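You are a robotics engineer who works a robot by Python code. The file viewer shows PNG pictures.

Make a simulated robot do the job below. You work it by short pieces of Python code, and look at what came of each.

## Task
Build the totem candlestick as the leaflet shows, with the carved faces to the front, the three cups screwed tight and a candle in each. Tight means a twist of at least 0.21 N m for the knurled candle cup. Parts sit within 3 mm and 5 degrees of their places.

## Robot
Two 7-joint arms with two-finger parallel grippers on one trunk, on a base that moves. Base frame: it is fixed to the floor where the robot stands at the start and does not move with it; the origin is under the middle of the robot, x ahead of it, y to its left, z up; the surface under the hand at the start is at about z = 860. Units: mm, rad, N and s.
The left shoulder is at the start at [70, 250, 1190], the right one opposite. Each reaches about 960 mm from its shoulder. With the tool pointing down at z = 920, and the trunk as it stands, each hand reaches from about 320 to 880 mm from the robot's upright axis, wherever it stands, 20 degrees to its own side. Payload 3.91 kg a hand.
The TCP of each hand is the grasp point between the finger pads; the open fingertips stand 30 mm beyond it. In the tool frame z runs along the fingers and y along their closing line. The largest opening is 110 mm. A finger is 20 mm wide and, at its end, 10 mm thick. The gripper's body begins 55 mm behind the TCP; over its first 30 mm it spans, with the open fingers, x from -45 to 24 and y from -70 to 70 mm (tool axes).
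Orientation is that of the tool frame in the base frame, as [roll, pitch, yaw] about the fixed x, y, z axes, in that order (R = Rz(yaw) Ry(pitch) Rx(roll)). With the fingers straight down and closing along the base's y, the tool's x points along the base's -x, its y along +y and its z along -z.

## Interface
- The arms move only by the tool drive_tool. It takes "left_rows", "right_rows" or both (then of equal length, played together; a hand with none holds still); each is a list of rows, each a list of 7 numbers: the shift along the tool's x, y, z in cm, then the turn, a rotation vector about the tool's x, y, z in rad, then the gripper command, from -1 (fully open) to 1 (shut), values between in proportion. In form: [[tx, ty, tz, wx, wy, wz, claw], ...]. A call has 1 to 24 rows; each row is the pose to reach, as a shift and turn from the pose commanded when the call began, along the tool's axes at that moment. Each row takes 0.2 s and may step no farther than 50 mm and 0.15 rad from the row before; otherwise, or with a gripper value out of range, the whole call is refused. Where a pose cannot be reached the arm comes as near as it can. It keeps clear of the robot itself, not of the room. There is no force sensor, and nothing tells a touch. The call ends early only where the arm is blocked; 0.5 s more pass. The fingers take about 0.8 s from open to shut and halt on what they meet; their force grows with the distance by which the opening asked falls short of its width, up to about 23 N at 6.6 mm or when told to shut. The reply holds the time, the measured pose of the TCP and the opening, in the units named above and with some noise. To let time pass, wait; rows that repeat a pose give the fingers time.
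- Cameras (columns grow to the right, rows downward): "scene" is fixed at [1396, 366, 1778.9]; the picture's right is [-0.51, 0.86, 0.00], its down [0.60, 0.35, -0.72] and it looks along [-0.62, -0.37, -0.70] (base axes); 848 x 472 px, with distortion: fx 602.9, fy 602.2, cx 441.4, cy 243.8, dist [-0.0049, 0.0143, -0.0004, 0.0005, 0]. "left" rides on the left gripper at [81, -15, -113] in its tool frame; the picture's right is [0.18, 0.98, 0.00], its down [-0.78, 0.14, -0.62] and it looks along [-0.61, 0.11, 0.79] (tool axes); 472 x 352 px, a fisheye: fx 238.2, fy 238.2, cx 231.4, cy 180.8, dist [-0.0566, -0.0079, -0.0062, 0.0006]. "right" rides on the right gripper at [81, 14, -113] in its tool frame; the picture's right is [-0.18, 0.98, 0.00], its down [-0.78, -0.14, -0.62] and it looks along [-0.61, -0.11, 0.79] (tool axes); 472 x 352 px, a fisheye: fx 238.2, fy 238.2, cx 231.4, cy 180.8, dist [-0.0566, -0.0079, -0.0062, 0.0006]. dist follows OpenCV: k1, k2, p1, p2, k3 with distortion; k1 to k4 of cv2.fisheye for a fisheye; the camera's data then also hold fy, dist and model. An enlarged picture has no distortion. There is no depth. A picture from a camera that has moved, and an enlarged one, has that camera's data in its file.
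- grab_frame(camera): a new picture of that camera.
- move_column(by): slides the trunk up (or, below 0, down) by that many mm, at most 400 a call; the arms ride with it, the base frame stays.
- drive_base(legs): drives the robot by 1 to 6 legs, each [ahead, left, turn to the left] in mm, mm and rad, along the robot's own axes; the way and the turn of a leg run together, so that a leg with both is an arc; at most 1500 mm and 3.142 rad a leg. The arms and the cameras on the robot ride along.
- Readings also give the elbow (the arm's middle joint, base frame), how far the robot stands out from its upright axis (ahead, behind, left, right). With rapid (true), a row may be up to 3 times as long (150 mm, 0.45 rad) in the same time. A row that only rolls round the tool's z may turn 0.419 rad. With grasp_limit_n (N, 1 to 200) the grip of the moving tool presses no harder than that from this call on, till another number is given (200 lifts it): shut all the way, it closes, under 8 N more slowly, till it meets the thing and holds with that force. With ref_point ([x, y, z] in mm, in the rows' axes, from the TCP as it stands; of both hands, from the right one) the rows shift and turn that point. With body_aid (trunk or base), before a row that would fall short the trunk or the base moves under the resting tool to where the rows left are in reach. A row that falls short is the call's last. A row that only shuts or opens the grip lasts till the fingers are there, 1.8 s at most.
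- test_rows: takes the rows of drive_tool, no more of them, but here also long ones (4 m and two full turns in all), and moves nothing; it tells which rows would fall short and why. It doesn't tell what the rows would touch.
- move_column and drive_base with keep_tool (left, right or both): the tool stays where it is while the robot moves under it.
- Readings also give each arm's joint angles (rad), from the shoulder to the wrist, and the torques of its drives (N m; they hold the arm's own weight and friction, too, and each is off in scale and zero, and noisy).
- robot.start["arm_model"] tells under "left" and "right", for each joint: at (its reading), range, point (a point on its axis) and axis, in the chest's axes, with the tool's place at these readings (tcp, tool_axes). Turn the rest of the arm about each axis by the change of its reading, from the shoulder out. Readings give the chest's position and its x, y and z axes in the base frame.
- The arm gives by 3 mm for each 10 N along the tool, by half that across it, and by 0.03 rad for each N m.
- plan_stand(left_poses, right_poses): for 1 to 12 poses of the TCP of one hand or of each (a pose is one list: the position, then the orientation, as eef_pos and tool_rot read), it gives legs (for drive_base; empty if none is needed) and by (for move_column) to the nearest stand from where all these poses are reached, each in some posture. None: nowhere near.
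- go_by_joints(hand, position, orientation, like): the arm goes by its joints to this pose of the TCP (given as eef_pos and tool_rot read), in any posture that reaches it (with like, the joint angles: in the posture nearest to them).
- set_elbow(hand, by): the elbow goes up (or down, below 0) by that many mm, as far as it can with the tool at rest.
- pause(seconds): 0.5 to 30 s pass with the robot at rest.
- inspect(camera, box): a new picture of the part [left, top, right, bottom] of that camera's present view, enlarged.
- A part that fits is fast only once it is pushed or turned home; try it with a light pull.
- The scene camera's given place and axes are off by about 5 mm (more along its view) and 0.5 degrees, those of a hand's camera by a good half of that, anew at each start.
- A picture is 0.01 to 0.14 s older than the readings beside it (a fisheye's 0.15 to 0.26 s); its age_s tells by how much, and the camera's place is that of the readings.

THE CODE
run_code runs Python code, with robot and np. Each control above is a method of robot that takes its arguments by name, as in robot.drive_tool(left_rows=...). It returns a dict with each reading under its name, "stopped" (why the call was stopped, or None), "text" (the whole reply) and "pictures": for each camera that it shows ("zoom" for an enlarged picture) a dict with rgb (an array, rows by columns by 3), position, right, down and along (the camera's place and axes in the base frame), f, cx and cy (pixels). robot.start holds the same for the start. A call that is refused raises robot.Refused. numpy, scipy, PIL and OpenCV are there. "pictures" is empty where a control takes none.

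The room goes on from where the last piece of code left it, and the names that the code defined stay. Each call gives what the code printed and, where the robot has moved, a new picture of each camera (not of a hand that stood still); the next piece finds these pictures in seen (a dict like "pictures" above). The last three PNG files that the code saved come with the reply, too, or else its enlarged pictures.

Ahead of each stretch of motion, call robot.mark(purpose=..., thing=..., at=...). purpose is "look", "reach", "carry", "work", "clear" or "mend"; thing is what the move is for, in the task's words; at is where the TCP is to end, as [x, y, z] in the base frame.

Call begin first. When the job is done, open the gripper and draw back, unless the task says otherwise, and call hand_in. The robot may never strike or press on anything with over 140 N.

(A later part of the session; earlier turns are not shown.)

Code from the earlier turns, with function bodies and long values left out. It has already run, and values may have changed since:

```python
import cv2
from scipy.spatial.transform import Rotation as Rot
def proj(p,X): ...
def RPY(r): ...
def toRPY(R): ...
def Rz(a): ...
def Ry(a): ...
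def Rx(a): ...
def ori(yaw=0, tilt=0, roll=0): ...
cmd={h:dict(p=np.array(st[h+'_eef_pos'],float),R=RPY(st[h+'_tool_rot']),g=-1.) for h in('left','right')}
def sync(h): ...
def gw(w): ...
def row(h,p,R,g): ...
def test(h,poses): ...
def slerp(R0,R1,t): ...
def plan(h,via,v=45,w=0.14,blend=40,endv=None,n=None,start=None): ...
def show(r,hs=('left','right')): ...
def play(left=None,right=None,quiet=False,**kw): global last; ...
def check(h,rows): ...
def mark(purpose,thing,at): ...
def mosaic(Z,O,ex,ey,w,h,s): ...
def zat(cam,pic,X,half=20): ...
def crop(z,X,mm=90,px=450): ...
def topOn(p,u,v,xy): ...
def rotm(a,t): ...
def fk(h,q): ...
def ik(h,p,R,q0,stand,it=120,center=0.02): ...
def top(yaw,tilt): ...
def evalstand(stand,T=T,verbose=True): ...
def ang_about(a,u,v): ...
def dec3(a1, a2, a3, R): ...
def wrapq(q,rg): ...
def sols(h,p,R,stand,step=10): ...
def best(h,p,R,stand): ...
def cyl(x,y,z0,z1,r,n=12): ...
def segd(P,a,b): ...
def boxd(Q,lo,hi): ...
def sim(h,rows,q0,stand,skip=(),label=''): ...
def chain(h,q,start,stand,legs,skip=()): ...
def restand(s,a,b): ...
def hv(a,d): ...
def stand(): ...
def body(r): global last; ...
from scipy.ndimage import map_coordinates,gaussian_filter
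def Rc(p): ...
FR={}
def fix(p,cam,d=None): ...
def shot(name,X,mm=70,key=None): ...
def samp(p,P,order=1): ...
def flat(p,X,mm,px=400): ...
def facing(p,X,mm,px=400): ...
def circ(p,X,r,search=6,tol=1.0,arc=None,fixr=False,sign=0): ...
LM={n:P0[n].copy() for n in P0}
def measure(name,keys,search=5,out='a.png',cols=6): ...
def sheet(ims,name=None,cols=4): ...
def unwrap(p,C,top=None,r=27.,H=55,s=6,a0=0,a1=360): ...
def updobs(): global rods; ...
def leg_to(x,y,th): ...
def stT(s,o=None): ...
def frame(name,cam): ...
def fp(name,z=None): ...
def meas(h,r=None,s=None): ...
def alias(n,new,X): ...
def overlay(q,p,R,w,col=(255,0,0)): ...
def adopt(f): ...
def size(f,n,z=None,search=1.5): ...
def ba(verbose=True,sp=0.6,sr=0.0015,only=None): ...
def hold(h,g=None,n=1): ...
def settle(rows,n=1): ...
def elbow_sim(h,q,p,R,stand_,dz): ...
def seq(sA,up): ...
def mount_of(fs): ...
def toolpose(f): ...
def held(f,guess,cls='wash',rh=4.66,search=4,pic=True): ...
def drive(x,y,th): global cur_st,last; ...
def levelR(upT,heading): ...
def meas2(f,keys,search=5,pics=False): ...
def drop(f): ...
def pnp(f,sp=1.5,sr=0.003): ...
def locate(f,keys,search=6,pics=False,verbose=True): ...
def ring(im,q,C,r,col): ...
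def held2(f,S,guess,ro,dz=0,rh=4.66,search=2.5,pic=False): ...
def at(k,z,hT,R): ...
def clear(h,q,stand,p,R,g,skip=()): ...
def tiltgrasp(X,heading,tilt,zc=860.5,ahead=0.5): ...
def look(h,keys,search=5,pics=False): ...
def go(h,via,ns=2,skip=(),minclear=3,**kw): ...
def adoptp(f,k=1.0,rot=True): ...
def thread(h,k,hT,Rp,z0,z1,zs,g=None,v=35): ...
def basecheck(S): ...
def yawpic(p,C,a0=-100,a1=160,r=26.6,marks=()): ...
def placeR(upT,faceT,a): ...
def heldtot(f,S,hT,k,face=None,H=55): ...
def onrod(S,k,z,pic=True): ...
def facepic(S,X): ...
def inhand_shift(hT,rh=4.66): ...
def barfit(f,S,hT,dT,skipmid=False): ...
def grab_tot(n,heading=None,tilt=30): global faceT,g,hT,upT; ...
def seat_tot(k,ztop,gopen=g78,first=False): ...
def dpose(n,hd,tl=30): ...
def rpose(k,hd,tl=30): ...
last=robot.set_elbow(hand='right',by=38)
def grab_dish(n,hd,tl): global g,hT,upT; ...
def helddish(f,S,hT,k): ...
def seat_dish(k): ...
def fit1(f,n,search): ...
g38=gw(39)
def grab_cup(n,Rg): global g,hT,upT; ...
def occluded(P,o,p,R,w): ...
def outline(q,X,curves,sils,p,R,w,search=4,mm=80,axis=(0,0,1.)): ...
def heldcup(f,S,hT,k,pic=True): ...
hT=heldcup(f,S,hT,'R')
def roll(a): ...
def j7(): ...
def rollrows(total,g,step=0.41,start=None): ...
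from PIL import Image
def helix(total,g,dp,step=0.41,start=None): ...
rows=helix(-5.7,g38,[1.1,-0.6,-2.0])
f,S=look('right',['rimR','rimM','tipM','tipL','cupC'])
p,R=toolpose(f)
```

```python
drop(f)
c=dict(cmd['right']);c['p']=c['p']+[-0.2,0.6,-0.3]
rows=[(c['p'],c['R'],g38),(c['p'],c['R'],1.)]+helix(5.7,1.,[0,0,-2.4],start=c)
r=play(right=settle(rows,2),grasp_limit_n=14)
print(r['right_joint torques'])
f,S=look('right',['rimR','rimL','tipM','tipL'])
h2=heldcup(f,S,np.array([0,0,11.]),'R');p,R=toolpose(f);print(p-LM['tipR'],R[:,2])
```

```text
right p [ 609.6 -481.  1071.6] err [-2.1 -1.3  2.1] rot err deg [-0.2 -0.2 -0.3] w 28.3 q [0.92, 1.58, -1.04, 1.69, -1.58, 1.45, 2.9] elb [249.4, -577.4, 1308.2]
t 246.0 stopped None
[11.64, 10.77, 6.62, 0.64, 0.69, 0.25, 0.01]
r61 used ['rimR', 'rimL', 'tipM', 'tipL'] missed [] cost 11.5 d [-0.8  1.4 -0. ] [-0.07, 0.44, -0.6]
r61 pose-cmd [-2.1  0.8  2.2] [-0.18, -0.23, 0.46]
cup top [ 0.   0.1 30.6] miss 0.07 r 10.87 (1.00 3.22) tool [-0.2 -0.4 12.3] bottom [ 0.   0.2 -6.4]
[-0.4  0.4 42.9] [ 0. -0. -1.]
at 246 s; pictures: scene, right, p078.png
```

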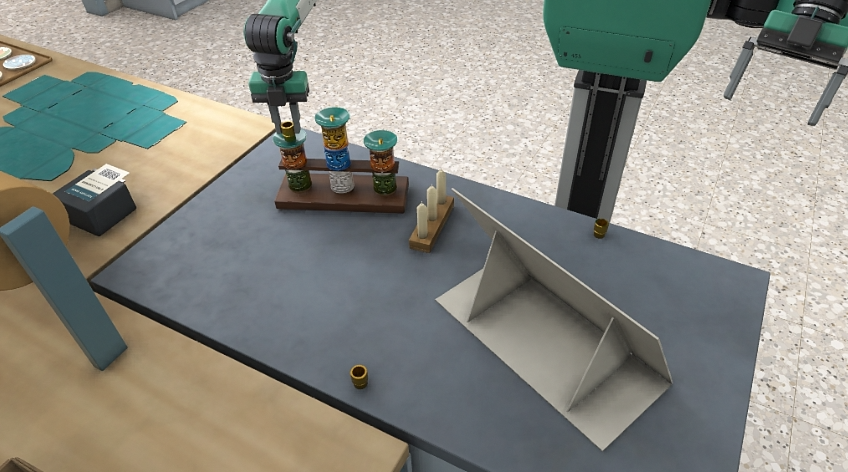

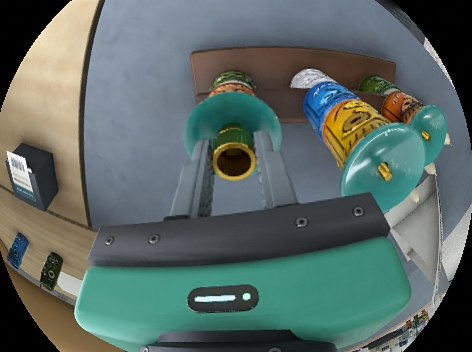

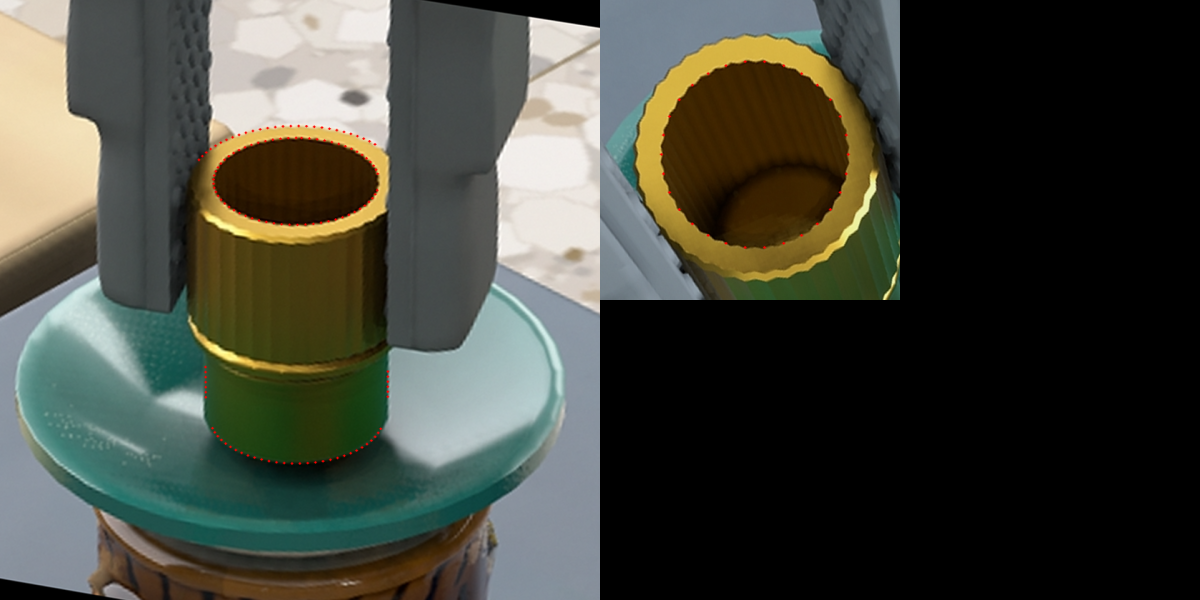

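```python
def stroke(dback=(0,0,0),feed=-1.4,total=5.7,back=None,lim=14):
    back=j7()+2.82 if back is None else back
    c=dict(cmd['right']);rows=[(c['p'],c['R'],g38)]
    rows+=helix(-back,g38,dback)
    c=dict(p=rows[-1][0],R=rows[-1][1]);rows+=[(c['p'],c['R'],g38),(c['p'],c['R'],1.)]
    play(right=rows,grasp_limit_n=lim,quiet=True)
    r=play(right=settle(helix(total,1.,[0,0,feed]),2),grasp_limit_n=lim);print('torques',r['right_joint torques']);return r
def cupcheck(k,keys):
    global f,S
    f,S=look('right',keys);h2=heldcup(f,S,np.array([0,0,11.]),k);p,R=toolpose(f);print('hand',p-LM['tip'+k],(R[:,2]*100).round(1));drop(f)
drop(f)
r=stroke((0.2,0,0.8),-1.3)
cupcheck('R',['rimR','rimL','tipM','tipL'])
```

```text
right p [ 610.5 -480.2 1068.9] err [-1.4 -0.5 -0.1] rot err deg [-0.2 -0.  -0. ] w 28.5 q [0.66, 1.57, -0.79, 1.68, -1.59, 1.45, 2.88] elb [253.6, -576.0, 1310.4]
t 253.7 stopped None
torques [13.13, 15.29, 7.49, 0.28, 0.04, -0.05, 0.08]
r62 used ['rimR', 'rimL', 'tipM', 'tipL'] missed [] cost 18.4 d [-0.8  0.5 -0.9] [-0.03, 0.54, -0.81]
r62 pose-cmd [-1.9  1.   0.7] [-0.27, -0.07, 0.93]
cup top [ 0.   0.1 29.5] miss 0.09 r 10.94 (1.00 3.22) tool [ 0.2 -0.4 11.4] bottom [-0.1  0.1 -7.5]
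hand [-0.   0.6 40.9] [   0.1   -0.5 -100. ]
at 254 s; pictures: scene, p079.png
```

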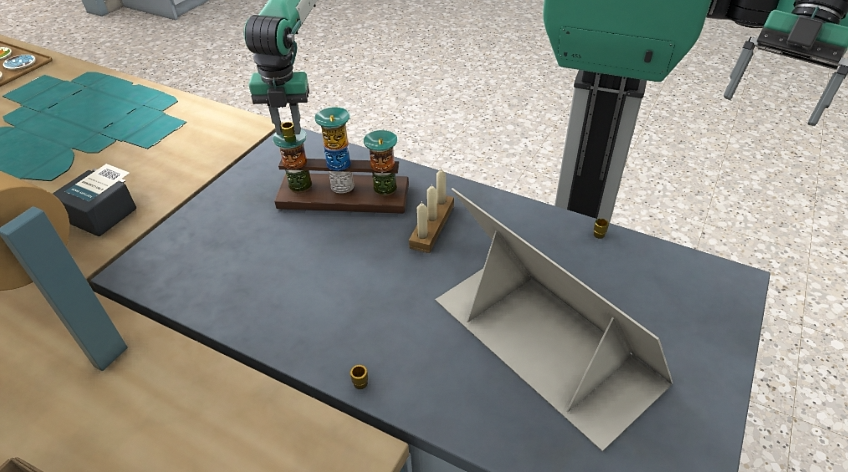

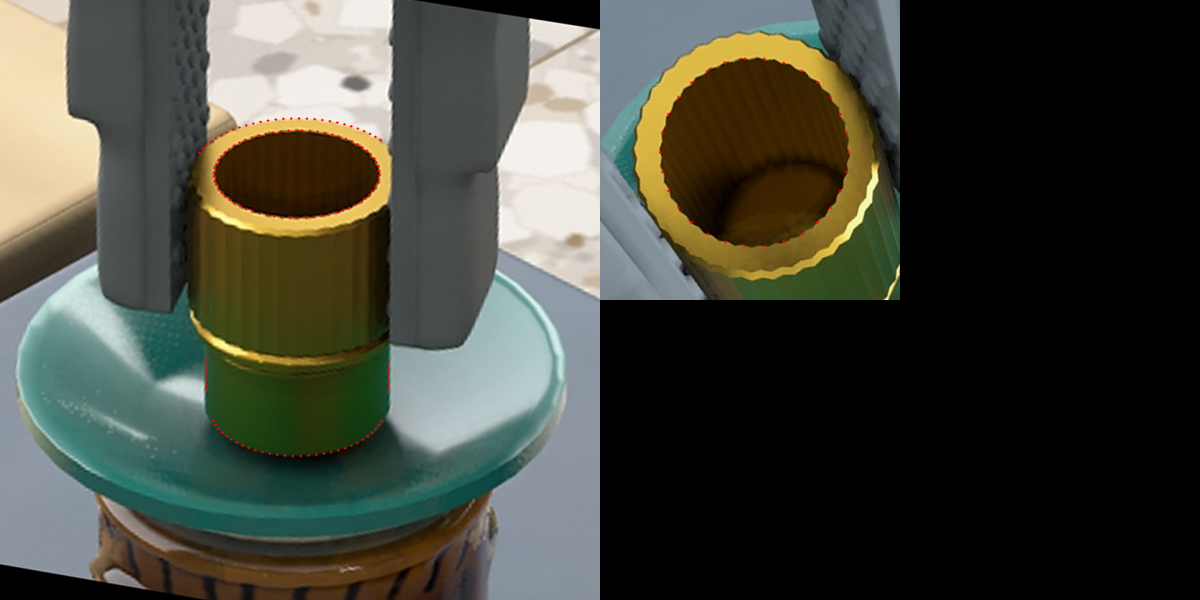

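```python
r=stroke((0,0,0),-1.15)
cupcheck('R',['rimR','rimL','tipM','tipL'])
```

```text
right p [ 610.  -478.4 1066.5] err [-1.9  1.3 -1.3] rot err deg [-0.2 -0.  -0. ] w 28.5 q [0.51, 1.57, -0.64, 1.68, -1.59, 1.44, 2.88] elb [254.9, -575.3, 1303.6]
t 262.1 stopped None
torques [16.11, 17.59, 8.47, -0.01, -0.09, 0.04, -0.05]
r63 used ['rimR', 'rimL', 'tipM', 'tipL'] missed [] cost 0.9 d [0.2 0.2 0.4] [-0.12, -0.02, -0.06]
r63 pose-cmd [-1.3  1.4 -0.1] [-0.22, -0.08, 0.03]
cup top [ 0.2  0.1 28.5] miss 0.09 r 11.01 (1.00 3.11) tool [ 0.9 -0.4 10.4] bottom [ 0.1  0.2 -8.5]
hand [ 0.7  1.  38.9] [   0.1   -0.4 -100. ]
at 262 s; pictures: scene, p080.png
```

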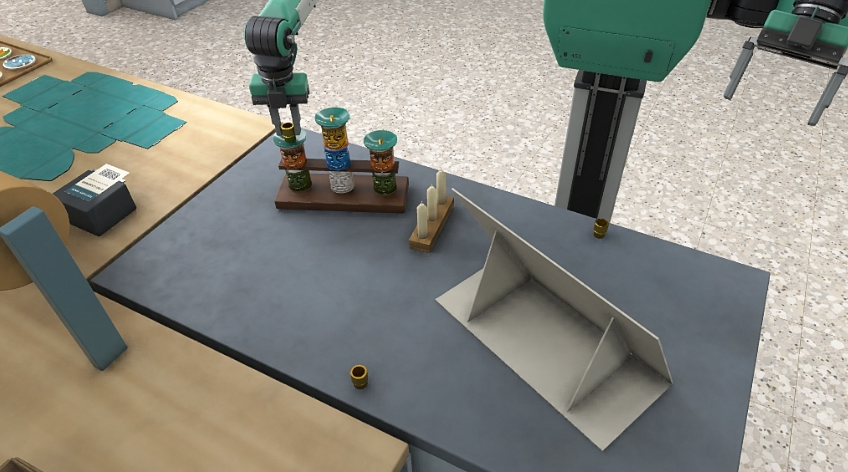

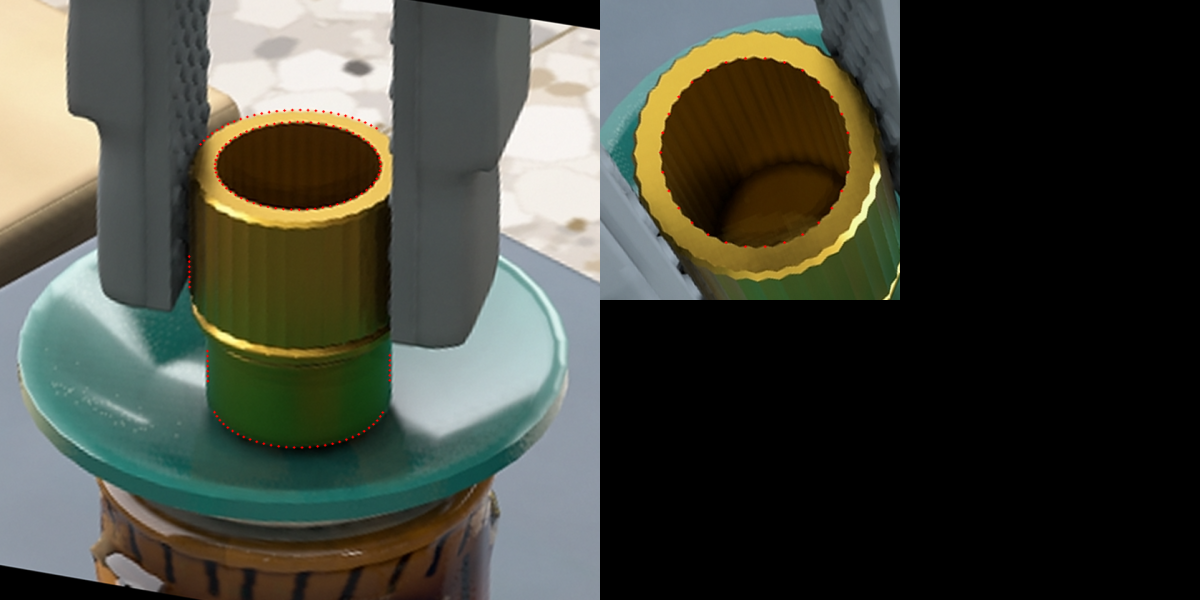

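```python
r=robot.grab_frame(camera='right');print([k for k in r])
def tq(n=12):
    v=[robot.grab_frame(camera='right').get('right_joint torques',[np.nan]*7)[6] for _ in range(n)]
    return np.round(np.mean(v),3),np.round(np.std(v),3)
print(tq())
print(last['text'])
```

```text
['stopped', 'text', 'taken', 'pictures']
(np.float64(nan), np.float64(nan))
time: 262.1
left_eef_pos: [459.5, 393.2, 1317.5]
left_tool_rot: [3.138, 0.65, 3.01]
left_gripper_width: 110.1
left_joint angles: [1.681, 1.168, -1.147, 2.309, -1.663, 1.487, -2.32]
left_joint torques: [11.6, -1.98, 7.08, -2.71, -0.29, -0.26, 0.04]
left_elbow: [147.5, 688.1, 1335.6]
right_eef_pos: [609.8, -479.4, 1066.5]
right_tool_rot: [-3.138, -0.002, -2.564]
right_gripper_width: 28.5
right_joint angles: [0.511, 1.571, -0.639, 1.682, -1.59, 1.443, 2.88]
right_joint torques: [16.11, 17.59, 8.47, -0.01, -0.09, 0.04, -0.05]
right_elbow: [254.9, -575.3, 1303.6]
right joints allow a turn about the tool's z of: [0.0, -5.76]
trunk travel left (down, up): [-744.0, 196.0]
robot x, y, heading: [28.7, 44.7, 0.208]
stands out: [535.0, 290.0, 686.0, 708.0]
chest position: [35.4, 42.9, 1308.1]
chest axes: [[0.9793, 0.2024, -0.0027], [-0.2024, 0.9793, 0.0008], [0.0028, -0.0002, 1.0]]
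at 262 s; pictures: none, as the robot has not moved
```

```python
def regrip(dback=(0,0,0),back=None,lim=14):
    back=j7()+2.82 if back is None else back
    c=dict(cmd['right']);rows=[(c['p'],c['R'],g38)]
    rows+=helix(-back,g38,dback)
    c=dict(p=rows[-1][0],R=rows[-1][1]);rows+=[(c['p'],c['R'],g38),(c['p'],c['R'],1.)]
    return play(right=rows,grasp_limit_n=lim,quiet=True)
def turn(a,step=0.41,feed=None,lim=None,ns=0):
    feed=-a*1.25/2/np.pi if feed is None else feed
    kw={} if lim is None else dict(grasp_limit_n=lim)
    r=play(right=settle(helix(a,1.,[0,0,feed],step),ns),quiet=True,**kw)
    p,R=meas('right');e=Rot.from_matrix(cmd['right']['R'].T@R).as_rotvec()[2]
    print('j7 %.3f torque %.2f lag %.3f w %.1f'%(j7(),r['right_joint torques'][6],e,r['right_gripper_width']),r['stopped']);return r['right_joint torques'][6]
r=regrip((-0.3,-0.5,0.3));print(r['right_joint torques'][6])
t=turn(4.1)
if abs(t)<0.15: t=turn(1.6,ns=2)
cupcheck('R',['rimR','rimL','tipM','tipL'])
```

```text
0.0
j7 1.281 torque 0.11 lag 0.007 w 28.5 None
j7 2.880 torque 0.03 lag 0.003 w 28.5 None
r64 used ['rimR', 'rimL', 'tipM', 'tipL'] missed [] cost 1.0 d [ 0.4  0.8 -0.3] [-0.11, -0.01, 0.08]
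r64 pose-cmd [-1.6  1.5  1.1] [-0.09, -0.24, -0.09]
cup top [ 0.2  0.1 27.3] miss 0.10 r 10.87 (1.00 3.05) tool [ 0.1 -0.4 12. ] bottom [ 0.2  0.3 -9.7]
hand [-0.   0.5 39.3] [   0.4   -0.2 -100. ]
at 271 s; pictures: scene, p081.png
```

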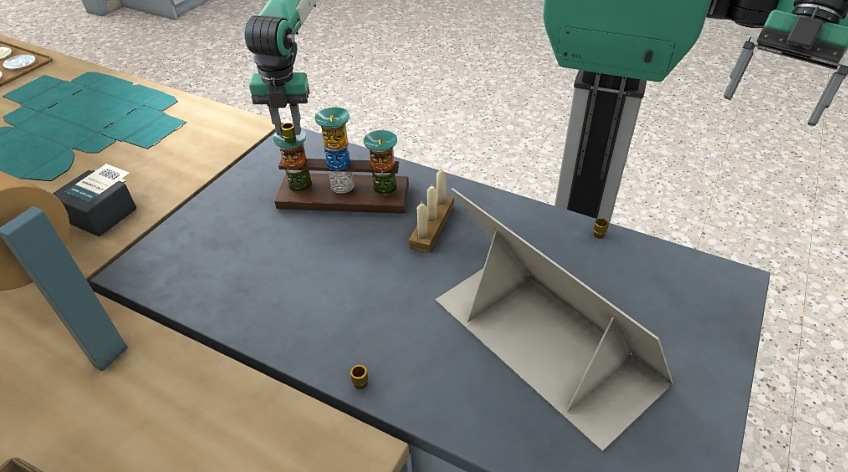

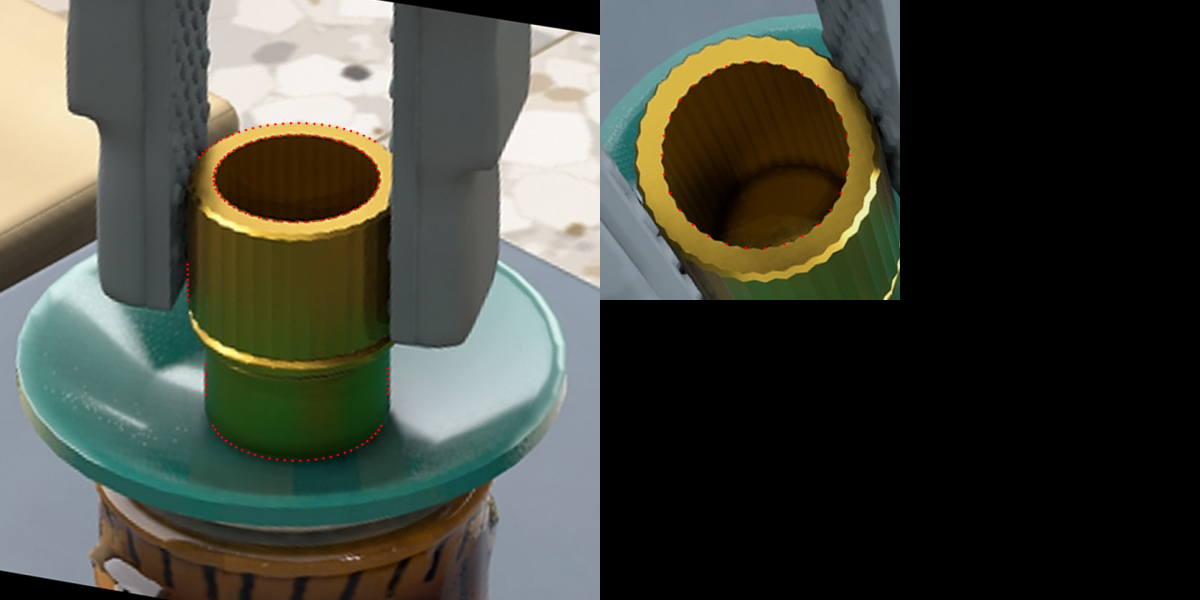

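```python
basecheck(S)
def totpic(S,k):
    X=np.array([*LM['tip'+k][:2],960. if k!='M' else 985.]);return shot(S,X,230 if k=='M' else 190)['rgb']
ref0={k:totpic(S,k) for k in 'RML'}
Image.fromarray(np.hstack([ref0[k] for k in 'R'])).save('a.png')
```

```text
tips [('R', False, [1.3, 0.61]), ('M', True, [0.0, 0.03]), ('L', True, [-0.03, -0.0])]
at 271 s; pictures: a.png
```

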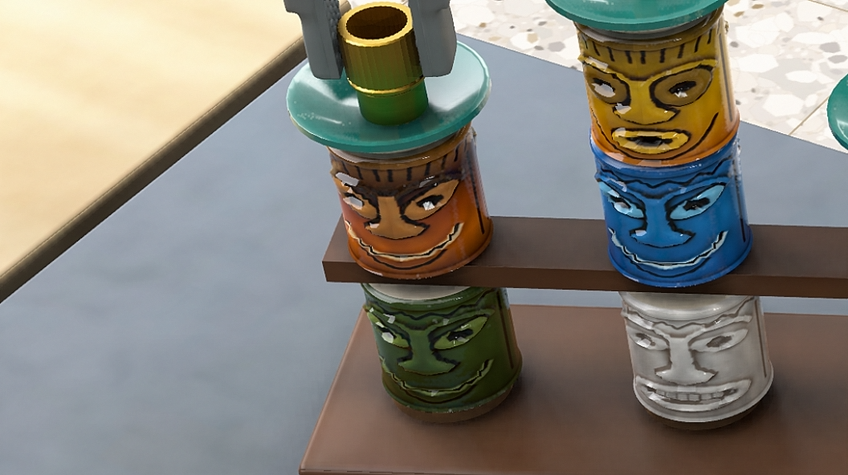

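```python
r=regrip((0,0,0.3),lim=16);print(r['right_joint torques'][6])
for i in range(8):
    t=turn(0.4)
    if abs(t)>0.2: break
cupcheck('R',['rimR','rimM','tipM','tipL']);basecheck(S)
Image.fromarray(np.vstack([ref0['R'],totpic(S,'R')])).save('a.png')
```

```text
0.09
j7 -2.426 torque 0.00 lag -0.001 w 28.4 None
j7 -2.023 torque 0.05 lag 0.001 w 28.4 None
j7 -1.625 torque 0.00 lag -0.003 w 28.4 None
j7 -1.222 torque 0.07 lag 0.003 w 28.4 None
j7 -0.827 torque 0.10 lag -0.000 w 28.4 None
j7 -0.429 torque 0.14 lag -0.005 w 28.0 None
j7 -0.030 torque 0.13 lag -0.004 w 28.1 None
j7 0.374 torque 0.22 lag -0.000 w 28.3 None
r65 used ['rimM'] missed ['rimR', 'tipM', 'tipL'] cost 5.0 d [3.5 2.5 0.8] [-0.09, 0.15, -0.09]
r65 pose-cmd [-5.2 -2.1  1.2] [0.17, 0.13, 0.13]
cup top [-3.  -2.6 24.7] miss 0.78 r 10.99 (1.00 2.54) tool [ 0.6 -0.4 14.4] bottom [ -3.2  -2.8 -12.3]
hand [-3.6 -3.  39.1] [  -0.2    0.3 -100. ]
tips [('R', False, [1.81, 1.47]), ('M', True, [0.03, 0.01]), ('L', True, [-0.01, -0.02])]
at 281 s; pictures: scene, right, p082.png, a.png
```

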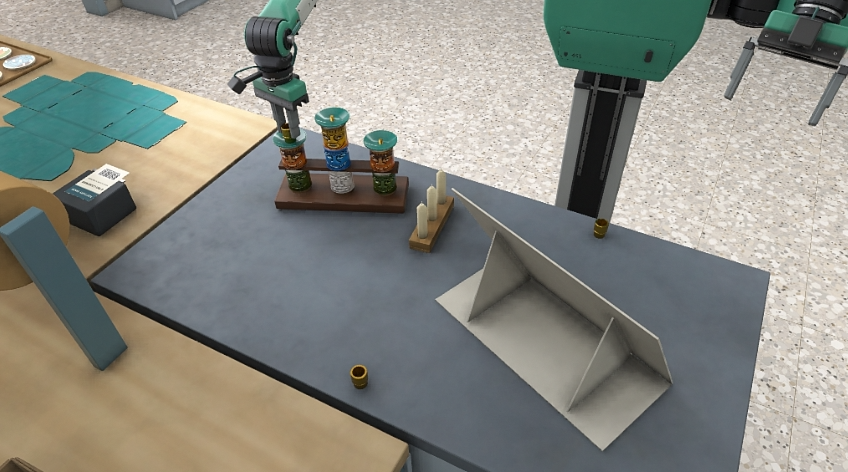

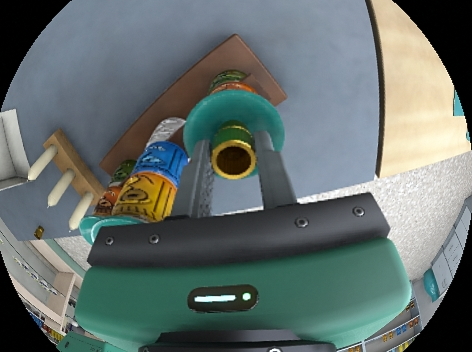

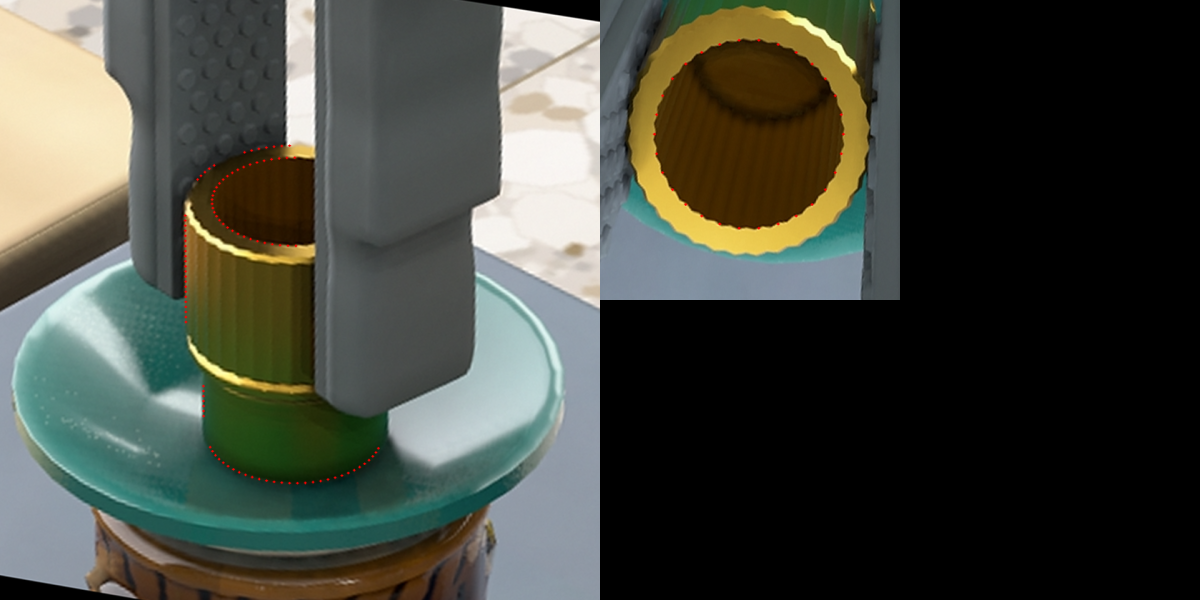

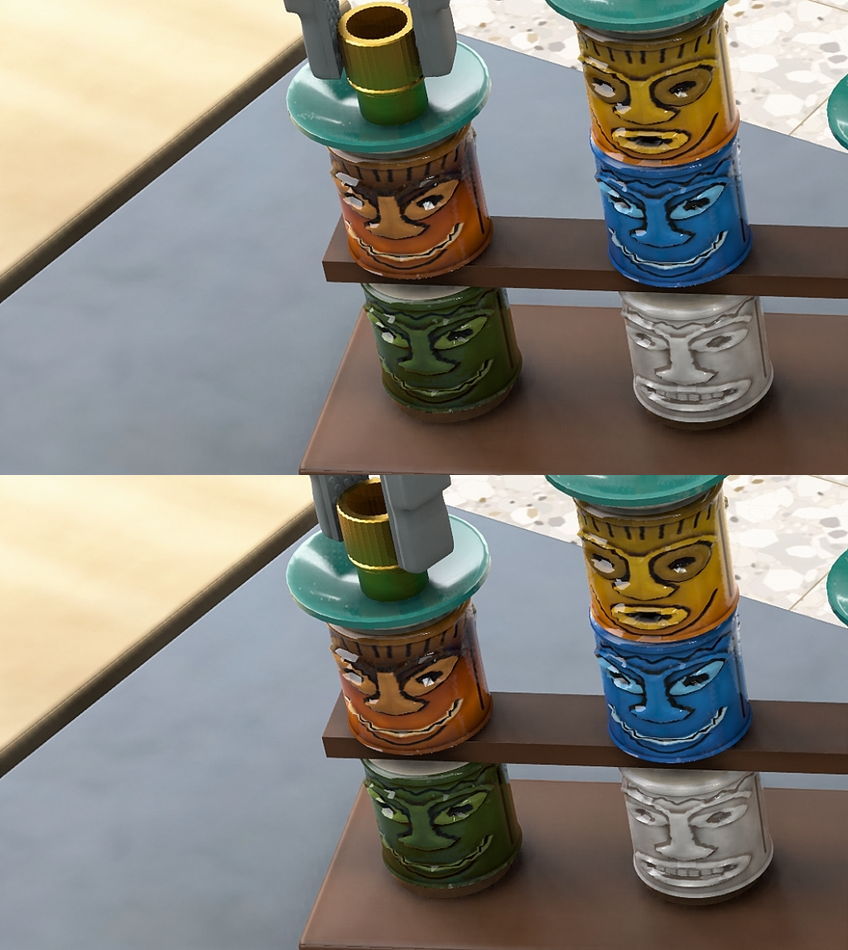

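```python
def tq(n=3):
    global last
    v=[]
    for _ in range(n):
        last=robot.pause(seconds=0.5);v.append(last['right_joint torques'][6])
    return round(float(np.mean(v)),3),v
print(tq(3))
def cuppic():
    frame('tmp','right');p,R=toolpose('tmp');X=p+R@[0.3,-0.4,12.]
    q=fp('tmp',shot('tmp',X,42));return q,X,p,R
cp0=cuppic()
Image.fromarray(cv2.resize(cp0[0]['rgb'],None,fx=2,fy=2,interpolation=cv2.INTER_CUBIC)).save('a.png')
```

```text
(0.12, [0.12, 0.12, 0.12])
at 283 s; pictures: scene, a.png
```

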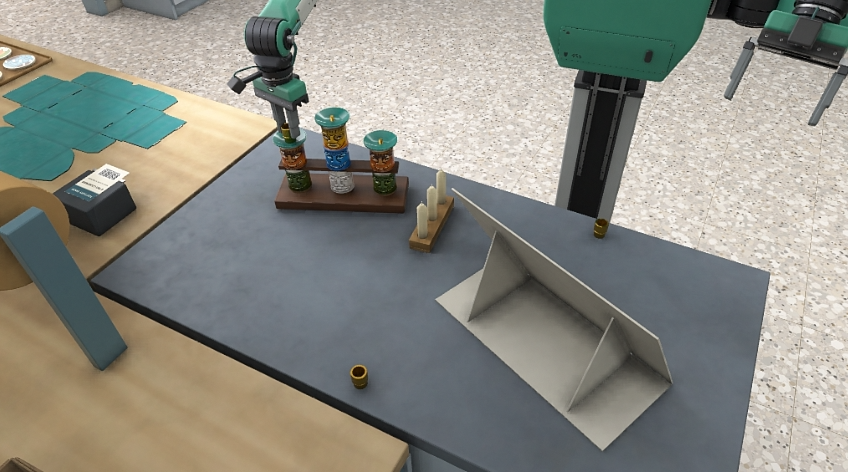

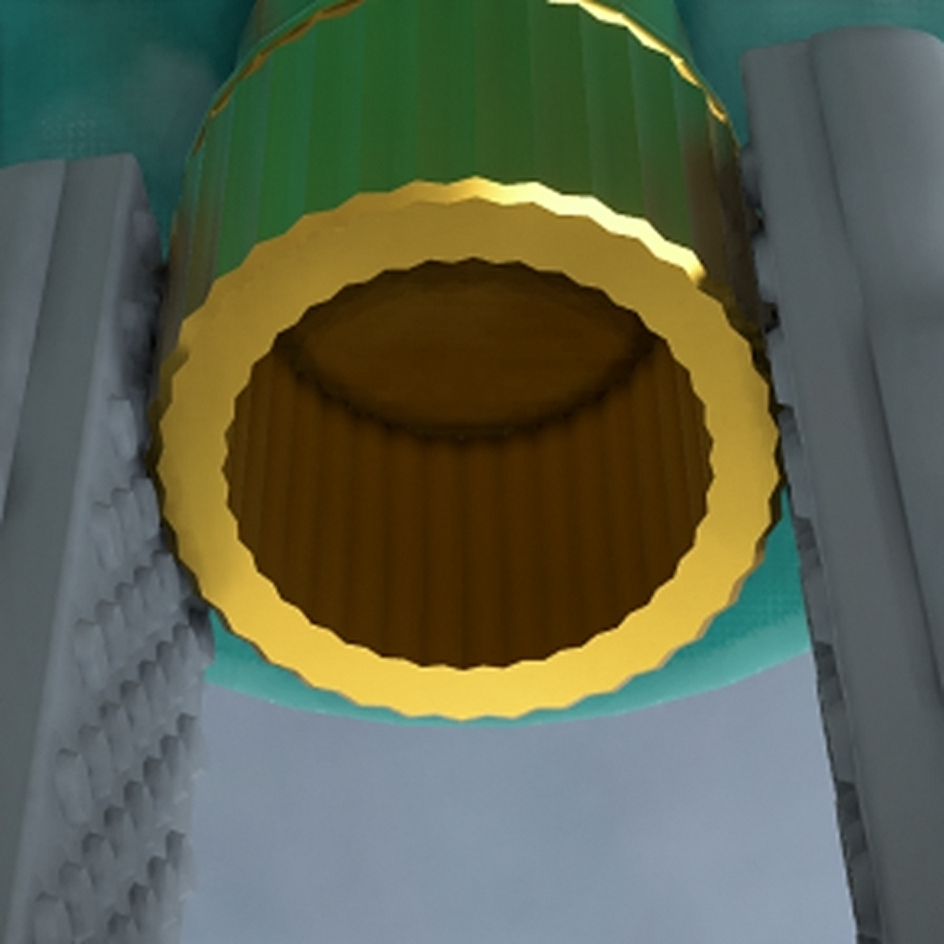

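```python
def knurl(cp):
    q,X,p,R=cp
    C,rr,e,sh,im=circ(q,X,10.95,3,tol=.6)
    a=np.radians(np.arange(0,360,0.5));rs=np.arange(9.9,12.1,0.04)
    P=C+rs[:,None,None]*(np.cos(a)[None,:,None]*R[:,0]+np.sin(a)[None,:,None]*R[:,1])
    uv=proj(q,P.reshape(-1,3));g=map_coordinates(q['rgb'][...,0].astype(float),[uv[:,1],uv[:,0]],order=1).reshape(len(rs),-1)
    lo=g[:6].mean(0);hi=g[-6:].mean(0);s=np.clip((g-lo)/np.maximum(hi-lo,20),0,1).sum(0)*0.04
    F=np.fft.rfft(s-s.mean());k=20+np.argmax(abs(F[20:50]))
    return int(k),round(float(abs(F[k])/360),3),round(float(np.degrees(-np.angle(F[k])/k)),2),np.round(R.T@(C-p),1)
print(knurl(cp0))
t=turn(0.1,lim=200,ns=2);cp1=cuppic();print(knurl(cp1))
t=turn(0.1,ns=1);cp2=cuppic();print(knurl(cp2))
Image.fromarray(np.hstack([c[0]['rgb'] for c in(cp0,cp1,cp2)])).save('a.png')
```

```text
(36, 0.104, -3.63, array([ 0.9, -0.5, 12. ]))
j7 0.475 torque 0.17 lag -0.000 w 27.5 None
(36, 0.104, -3.67, array([ 0.9, -0.5, 12. ]))
j7 0.567 torque 0.19 lag -0.005 w 27.5 None
(36, 0.103, -3.65, array([ 0.9, -0.5, 12. ]))
at 284 s; pictures: scene, right, a.png
```

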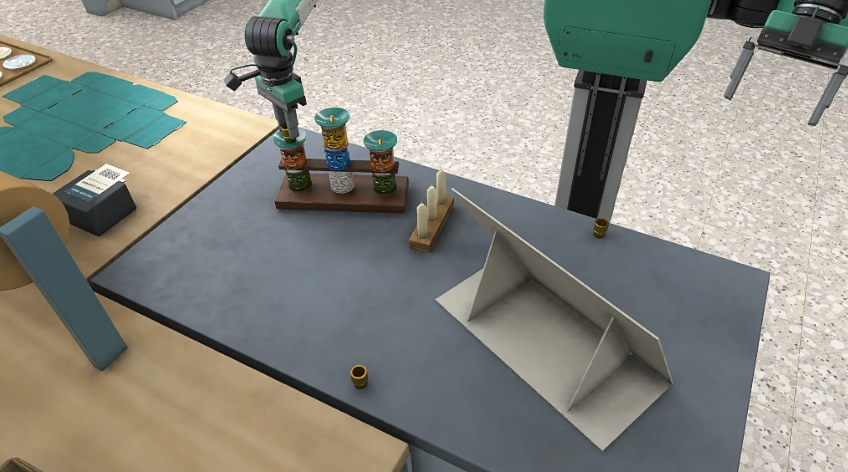

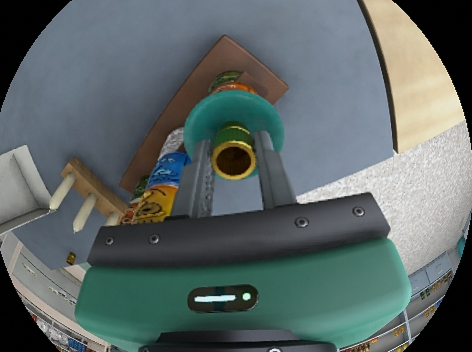

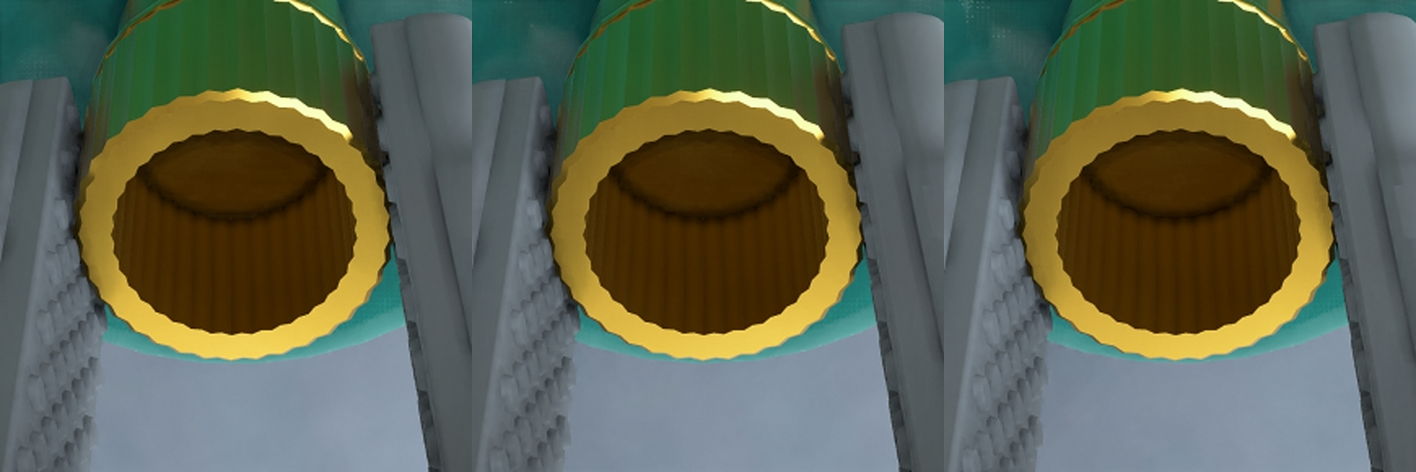

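```python
for i in range(3):
    t=turn(0.4,ns=1);print(knurl(cuppic()))
    if t>0.36: break
frame('Sx','scene');basecheck('Sx')
Image.fromarray(np.vstack([ref0['R'],totpic('Sx','R')])).save('a.png')
```

```text
j7 0.969 torque 0.22 lag -0.007 w 27.5 None
(36, 0.1, -3.71, array([ 0.8, -0.5, 12. ]))
j7 1.370 torque 0.23 lag -0.005 w 27.5 None
(36, 0.09, -3.76, array([ 0.8, -0.5, 12. ]))
j7 1.768 torque 0.21 lag -0.006 w 28.2 None
(36, 0.099, -3.83, array([ 0.8, -0.5, 12. ]))
tips [('R', False, [0.43, 1.09]), ('M', True, [0.02, -0.03]), ('L', True, [-0.0, -0.04])]
at 286 s; pictures: scene, right, a.png
```

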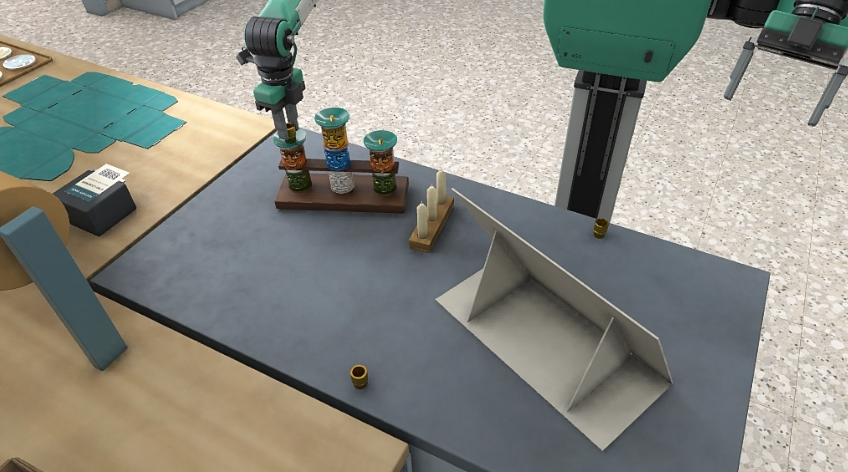

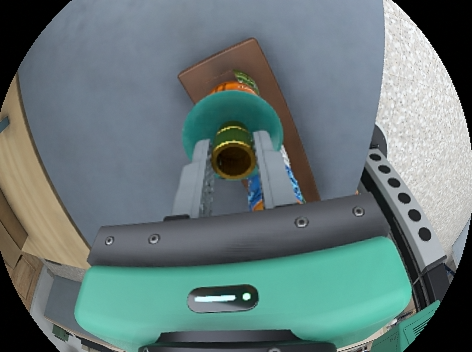

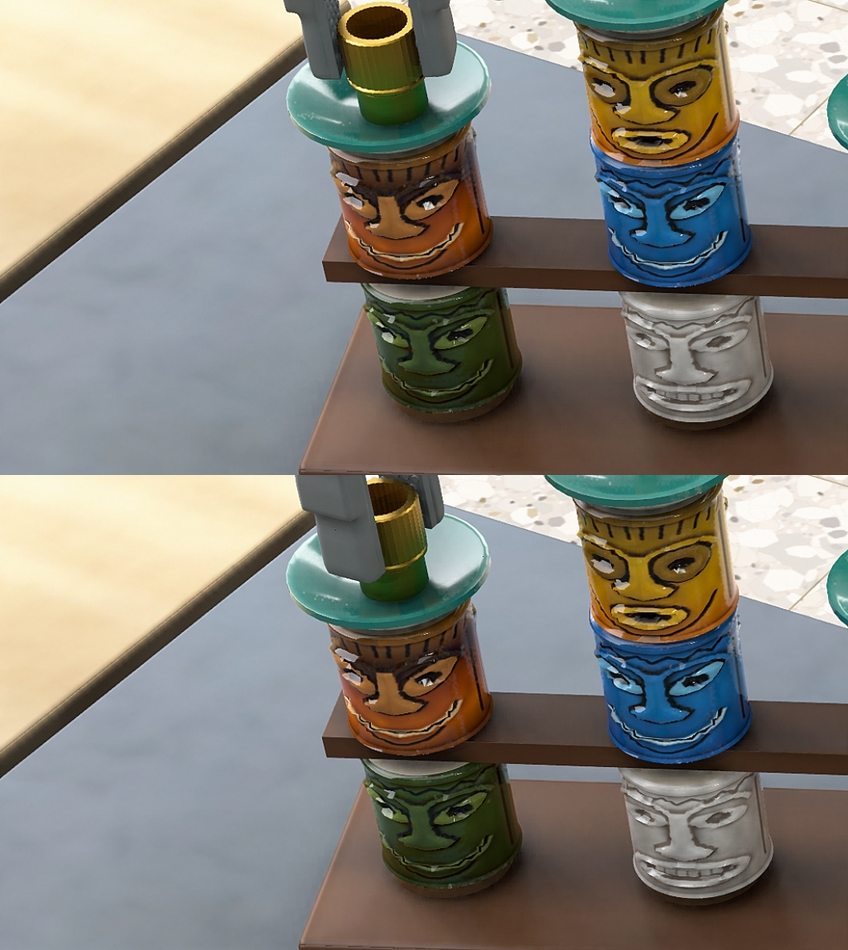

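```python
for i in range(2):
    t=turn(0.56,ns=1);print(knurl(cuppic()))
    if t>0.38: break
print(tq(3))
cupcheck('R',['rimR','rimL','tipM','tipL']);basecheck(S)
Image.fromarray(np.vstack([ref0['R'],totpic(S,'R')])).save('a.png')
```

```text
j7 2.321 torque 0.26 lag -0.010 w 27.8 None
(36, 0.105, -0.52, array([-0.6, -0.4, 12. ]))
j7 2.889 torque 0.26 lag -0.007 w 27.8 None
(36, 0.103, -0.34, array([-0.8, -0.4, 12. ]))
(0.24, [0.19, 0.27, 0.26])
r66 used ['rimR', 'rimL', 'tipM', 'tipL'] missed [] cost 4.5 d [-0.9 -0.5  1.3] [0.03, 0.08, -0.1]
r66 pose-cmd [-1.6  1.4 -0.2] [0.13, -0.1, 0.47]
cup top [ 0.2  0.1 26.7] miss 0.20 r 10.99 (1.00 3.07) tool [ 0.1 -0.4 10.5] bottom [  0.2   0.4 -10.3]
hand [ 0.   0.5 37.1] [   0.2    0.2 -100. ]
tips [('R', False, [1.82, 2.18]), ('M', True, [-0.01, -0.06]), ('L', True, [0.01, -0.06])]
at 290 s; pictures: scene, right, p083.png, a.png
```

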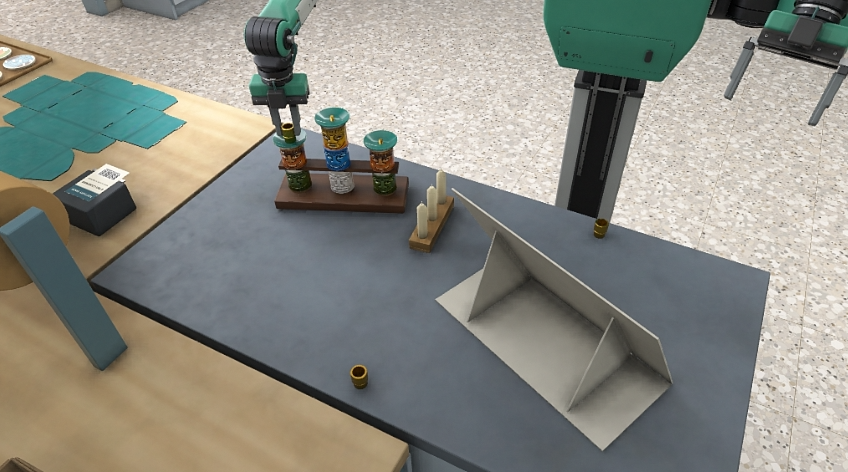

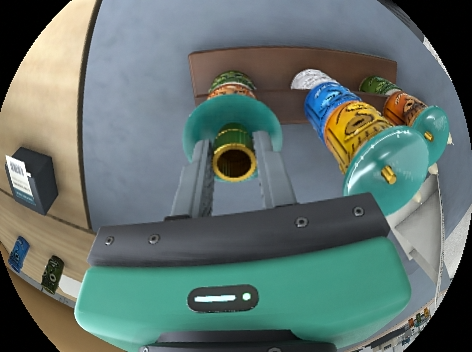

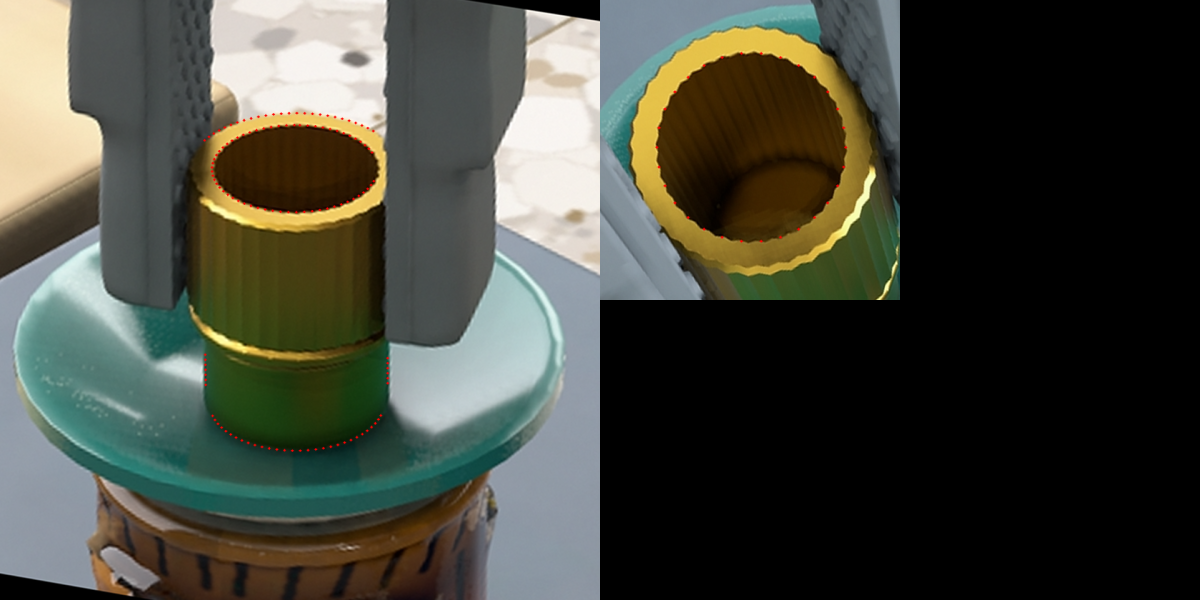

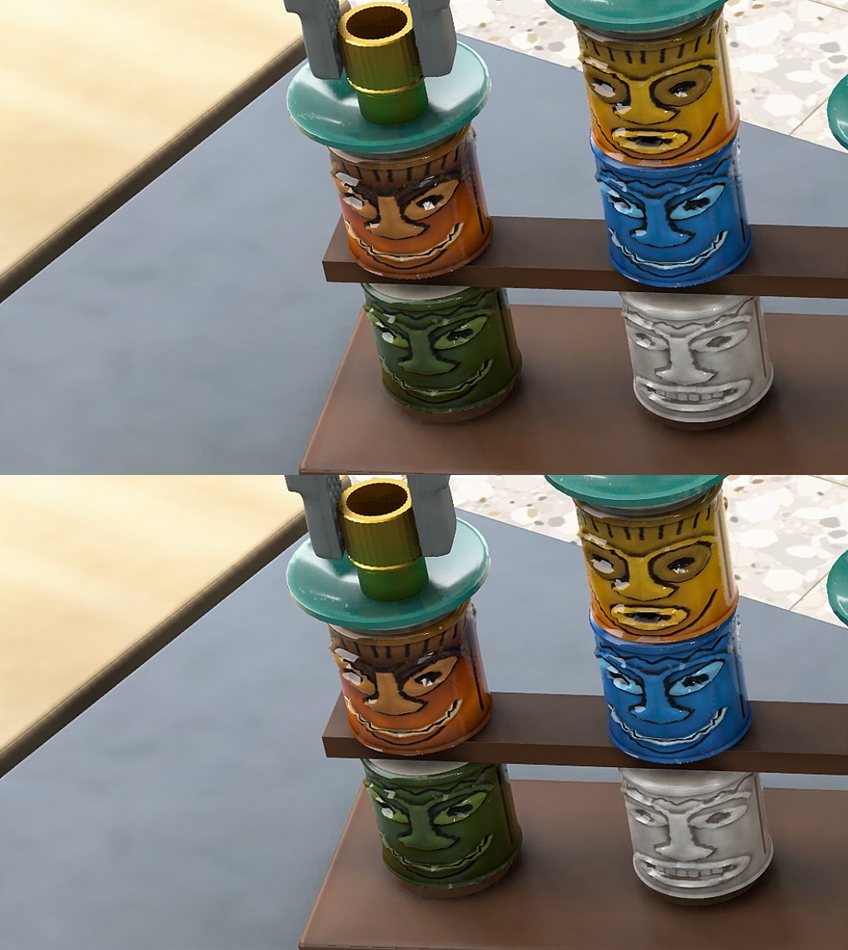

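```python
def floorpic(cp,dz=23.5,n=1,rad=15):
    q,X,p,R=cp
    C,rr,e,sh,im=circ(q,X,10.95,3,tol=.6)
    o=np.arange(-rad,rad,0.07);u,v=np.meshgrid(o,o)
    P=C+dz*R[:,2]+u[...,None]*R[:,1]-v[...,None]*R[:,0]
    uv=proj(q,P.reshape(-1,3));g=map_coordinates(q['rgb'].astype(float)[...,:2].mean(-1),[uv[:,1],uv[:,0]],order=1).reshape(u.shape)
    g=np.log(g+10);h=gaussian_filter(g,1.5)-gaussian_filter(g,14)
    return np.clip(128+h*(1500 if dz>1 else 4000),0,255).astype(np.uint8)
cp3=cuppic()
Image.fromarray(np.vstack([np.hstack([floorpic(c,d) for c in(cp0,cp2,cp3)]) for d in(23.5,0)])).save('a.png')
```

```text
at 290 s; pictures: a.png
```

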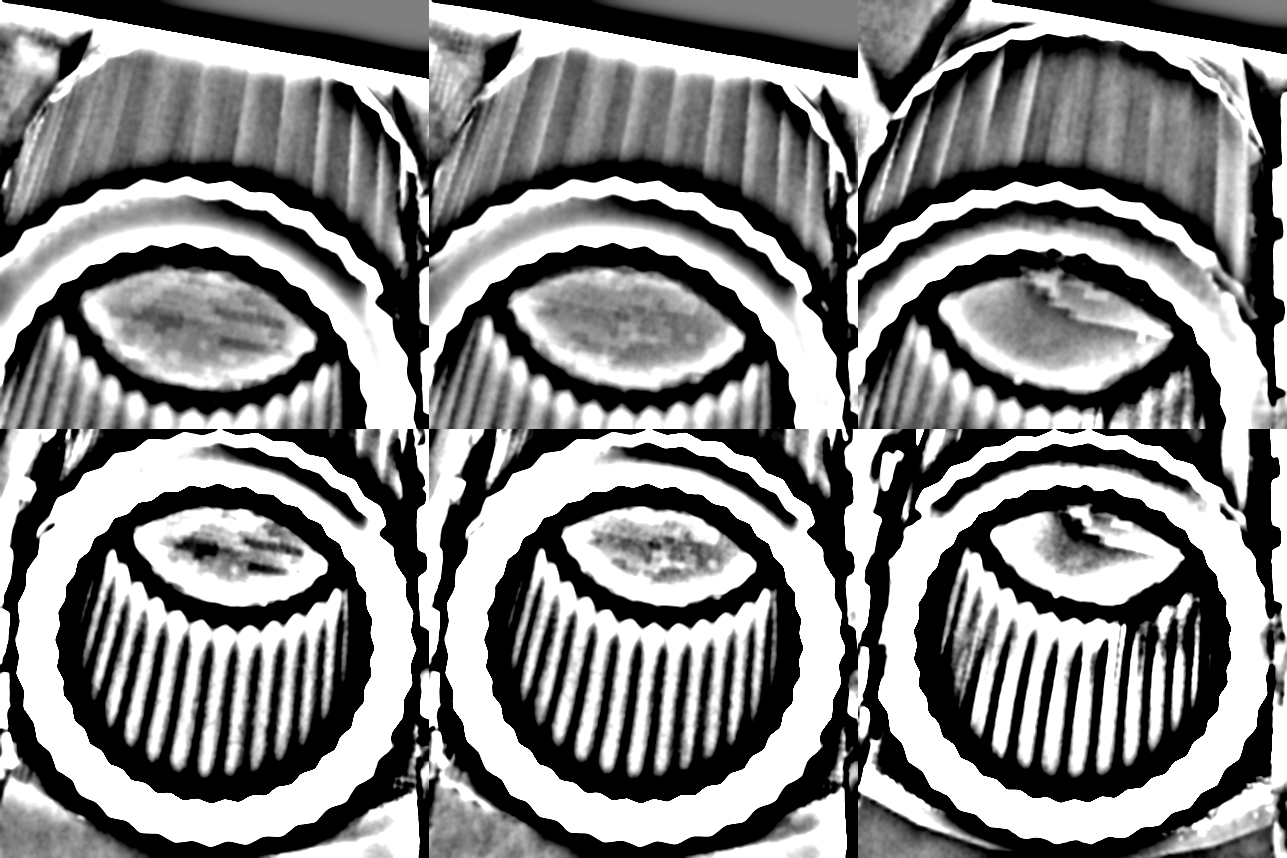

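```python
r=regrip((0,-0.3,0.6),back=4.0,lim=200);print('zero',r['right_joint torques'][6],knurl(cuppic()))
for i in range(4):
    t=turn(0.56,feed=0,ns=1);print(knurl(cuppic()))
    if t>0.38: break
frame('Sx','scene');basecheck('Sx')
Image.fromarray(np.vstack([ref0['R'],totpic('Sx','R')])).save('a.png')
```

```text
zero 0.07 (36, 0.1, -1.63, array([ 0.7, -0.5, 12. ]))
j7 -0.550 torque 0.21 lag -0.003 w 28.7 None
(36, 0.102, -2.71, array([ 1.2, -0.4, 12. ]))
j7 0.012 torque 0.17 lag -0.005 w 28.4 None
(36, 0.099, -1.72, array([ 0.7, -0.5, 12. ]))
j7 0.572 torque 0.17 lag -0.000 w 28.4 None
(36, 0.103, -3.8, array([ 1. , -0.4, 12. ]))
j7 1.131 torque 0.16 lag -0.003 w 28.3 None
(36, 0.104, 3.89, array([-0.3, -0.4, 12. ]))
tips [('R', False, [1.34, -0.76]), ('M', True, [-0.03, -0.1]), ('L', True, [0.04, -0.07])]
at 296 s; pictures: scene, right, a.png
```

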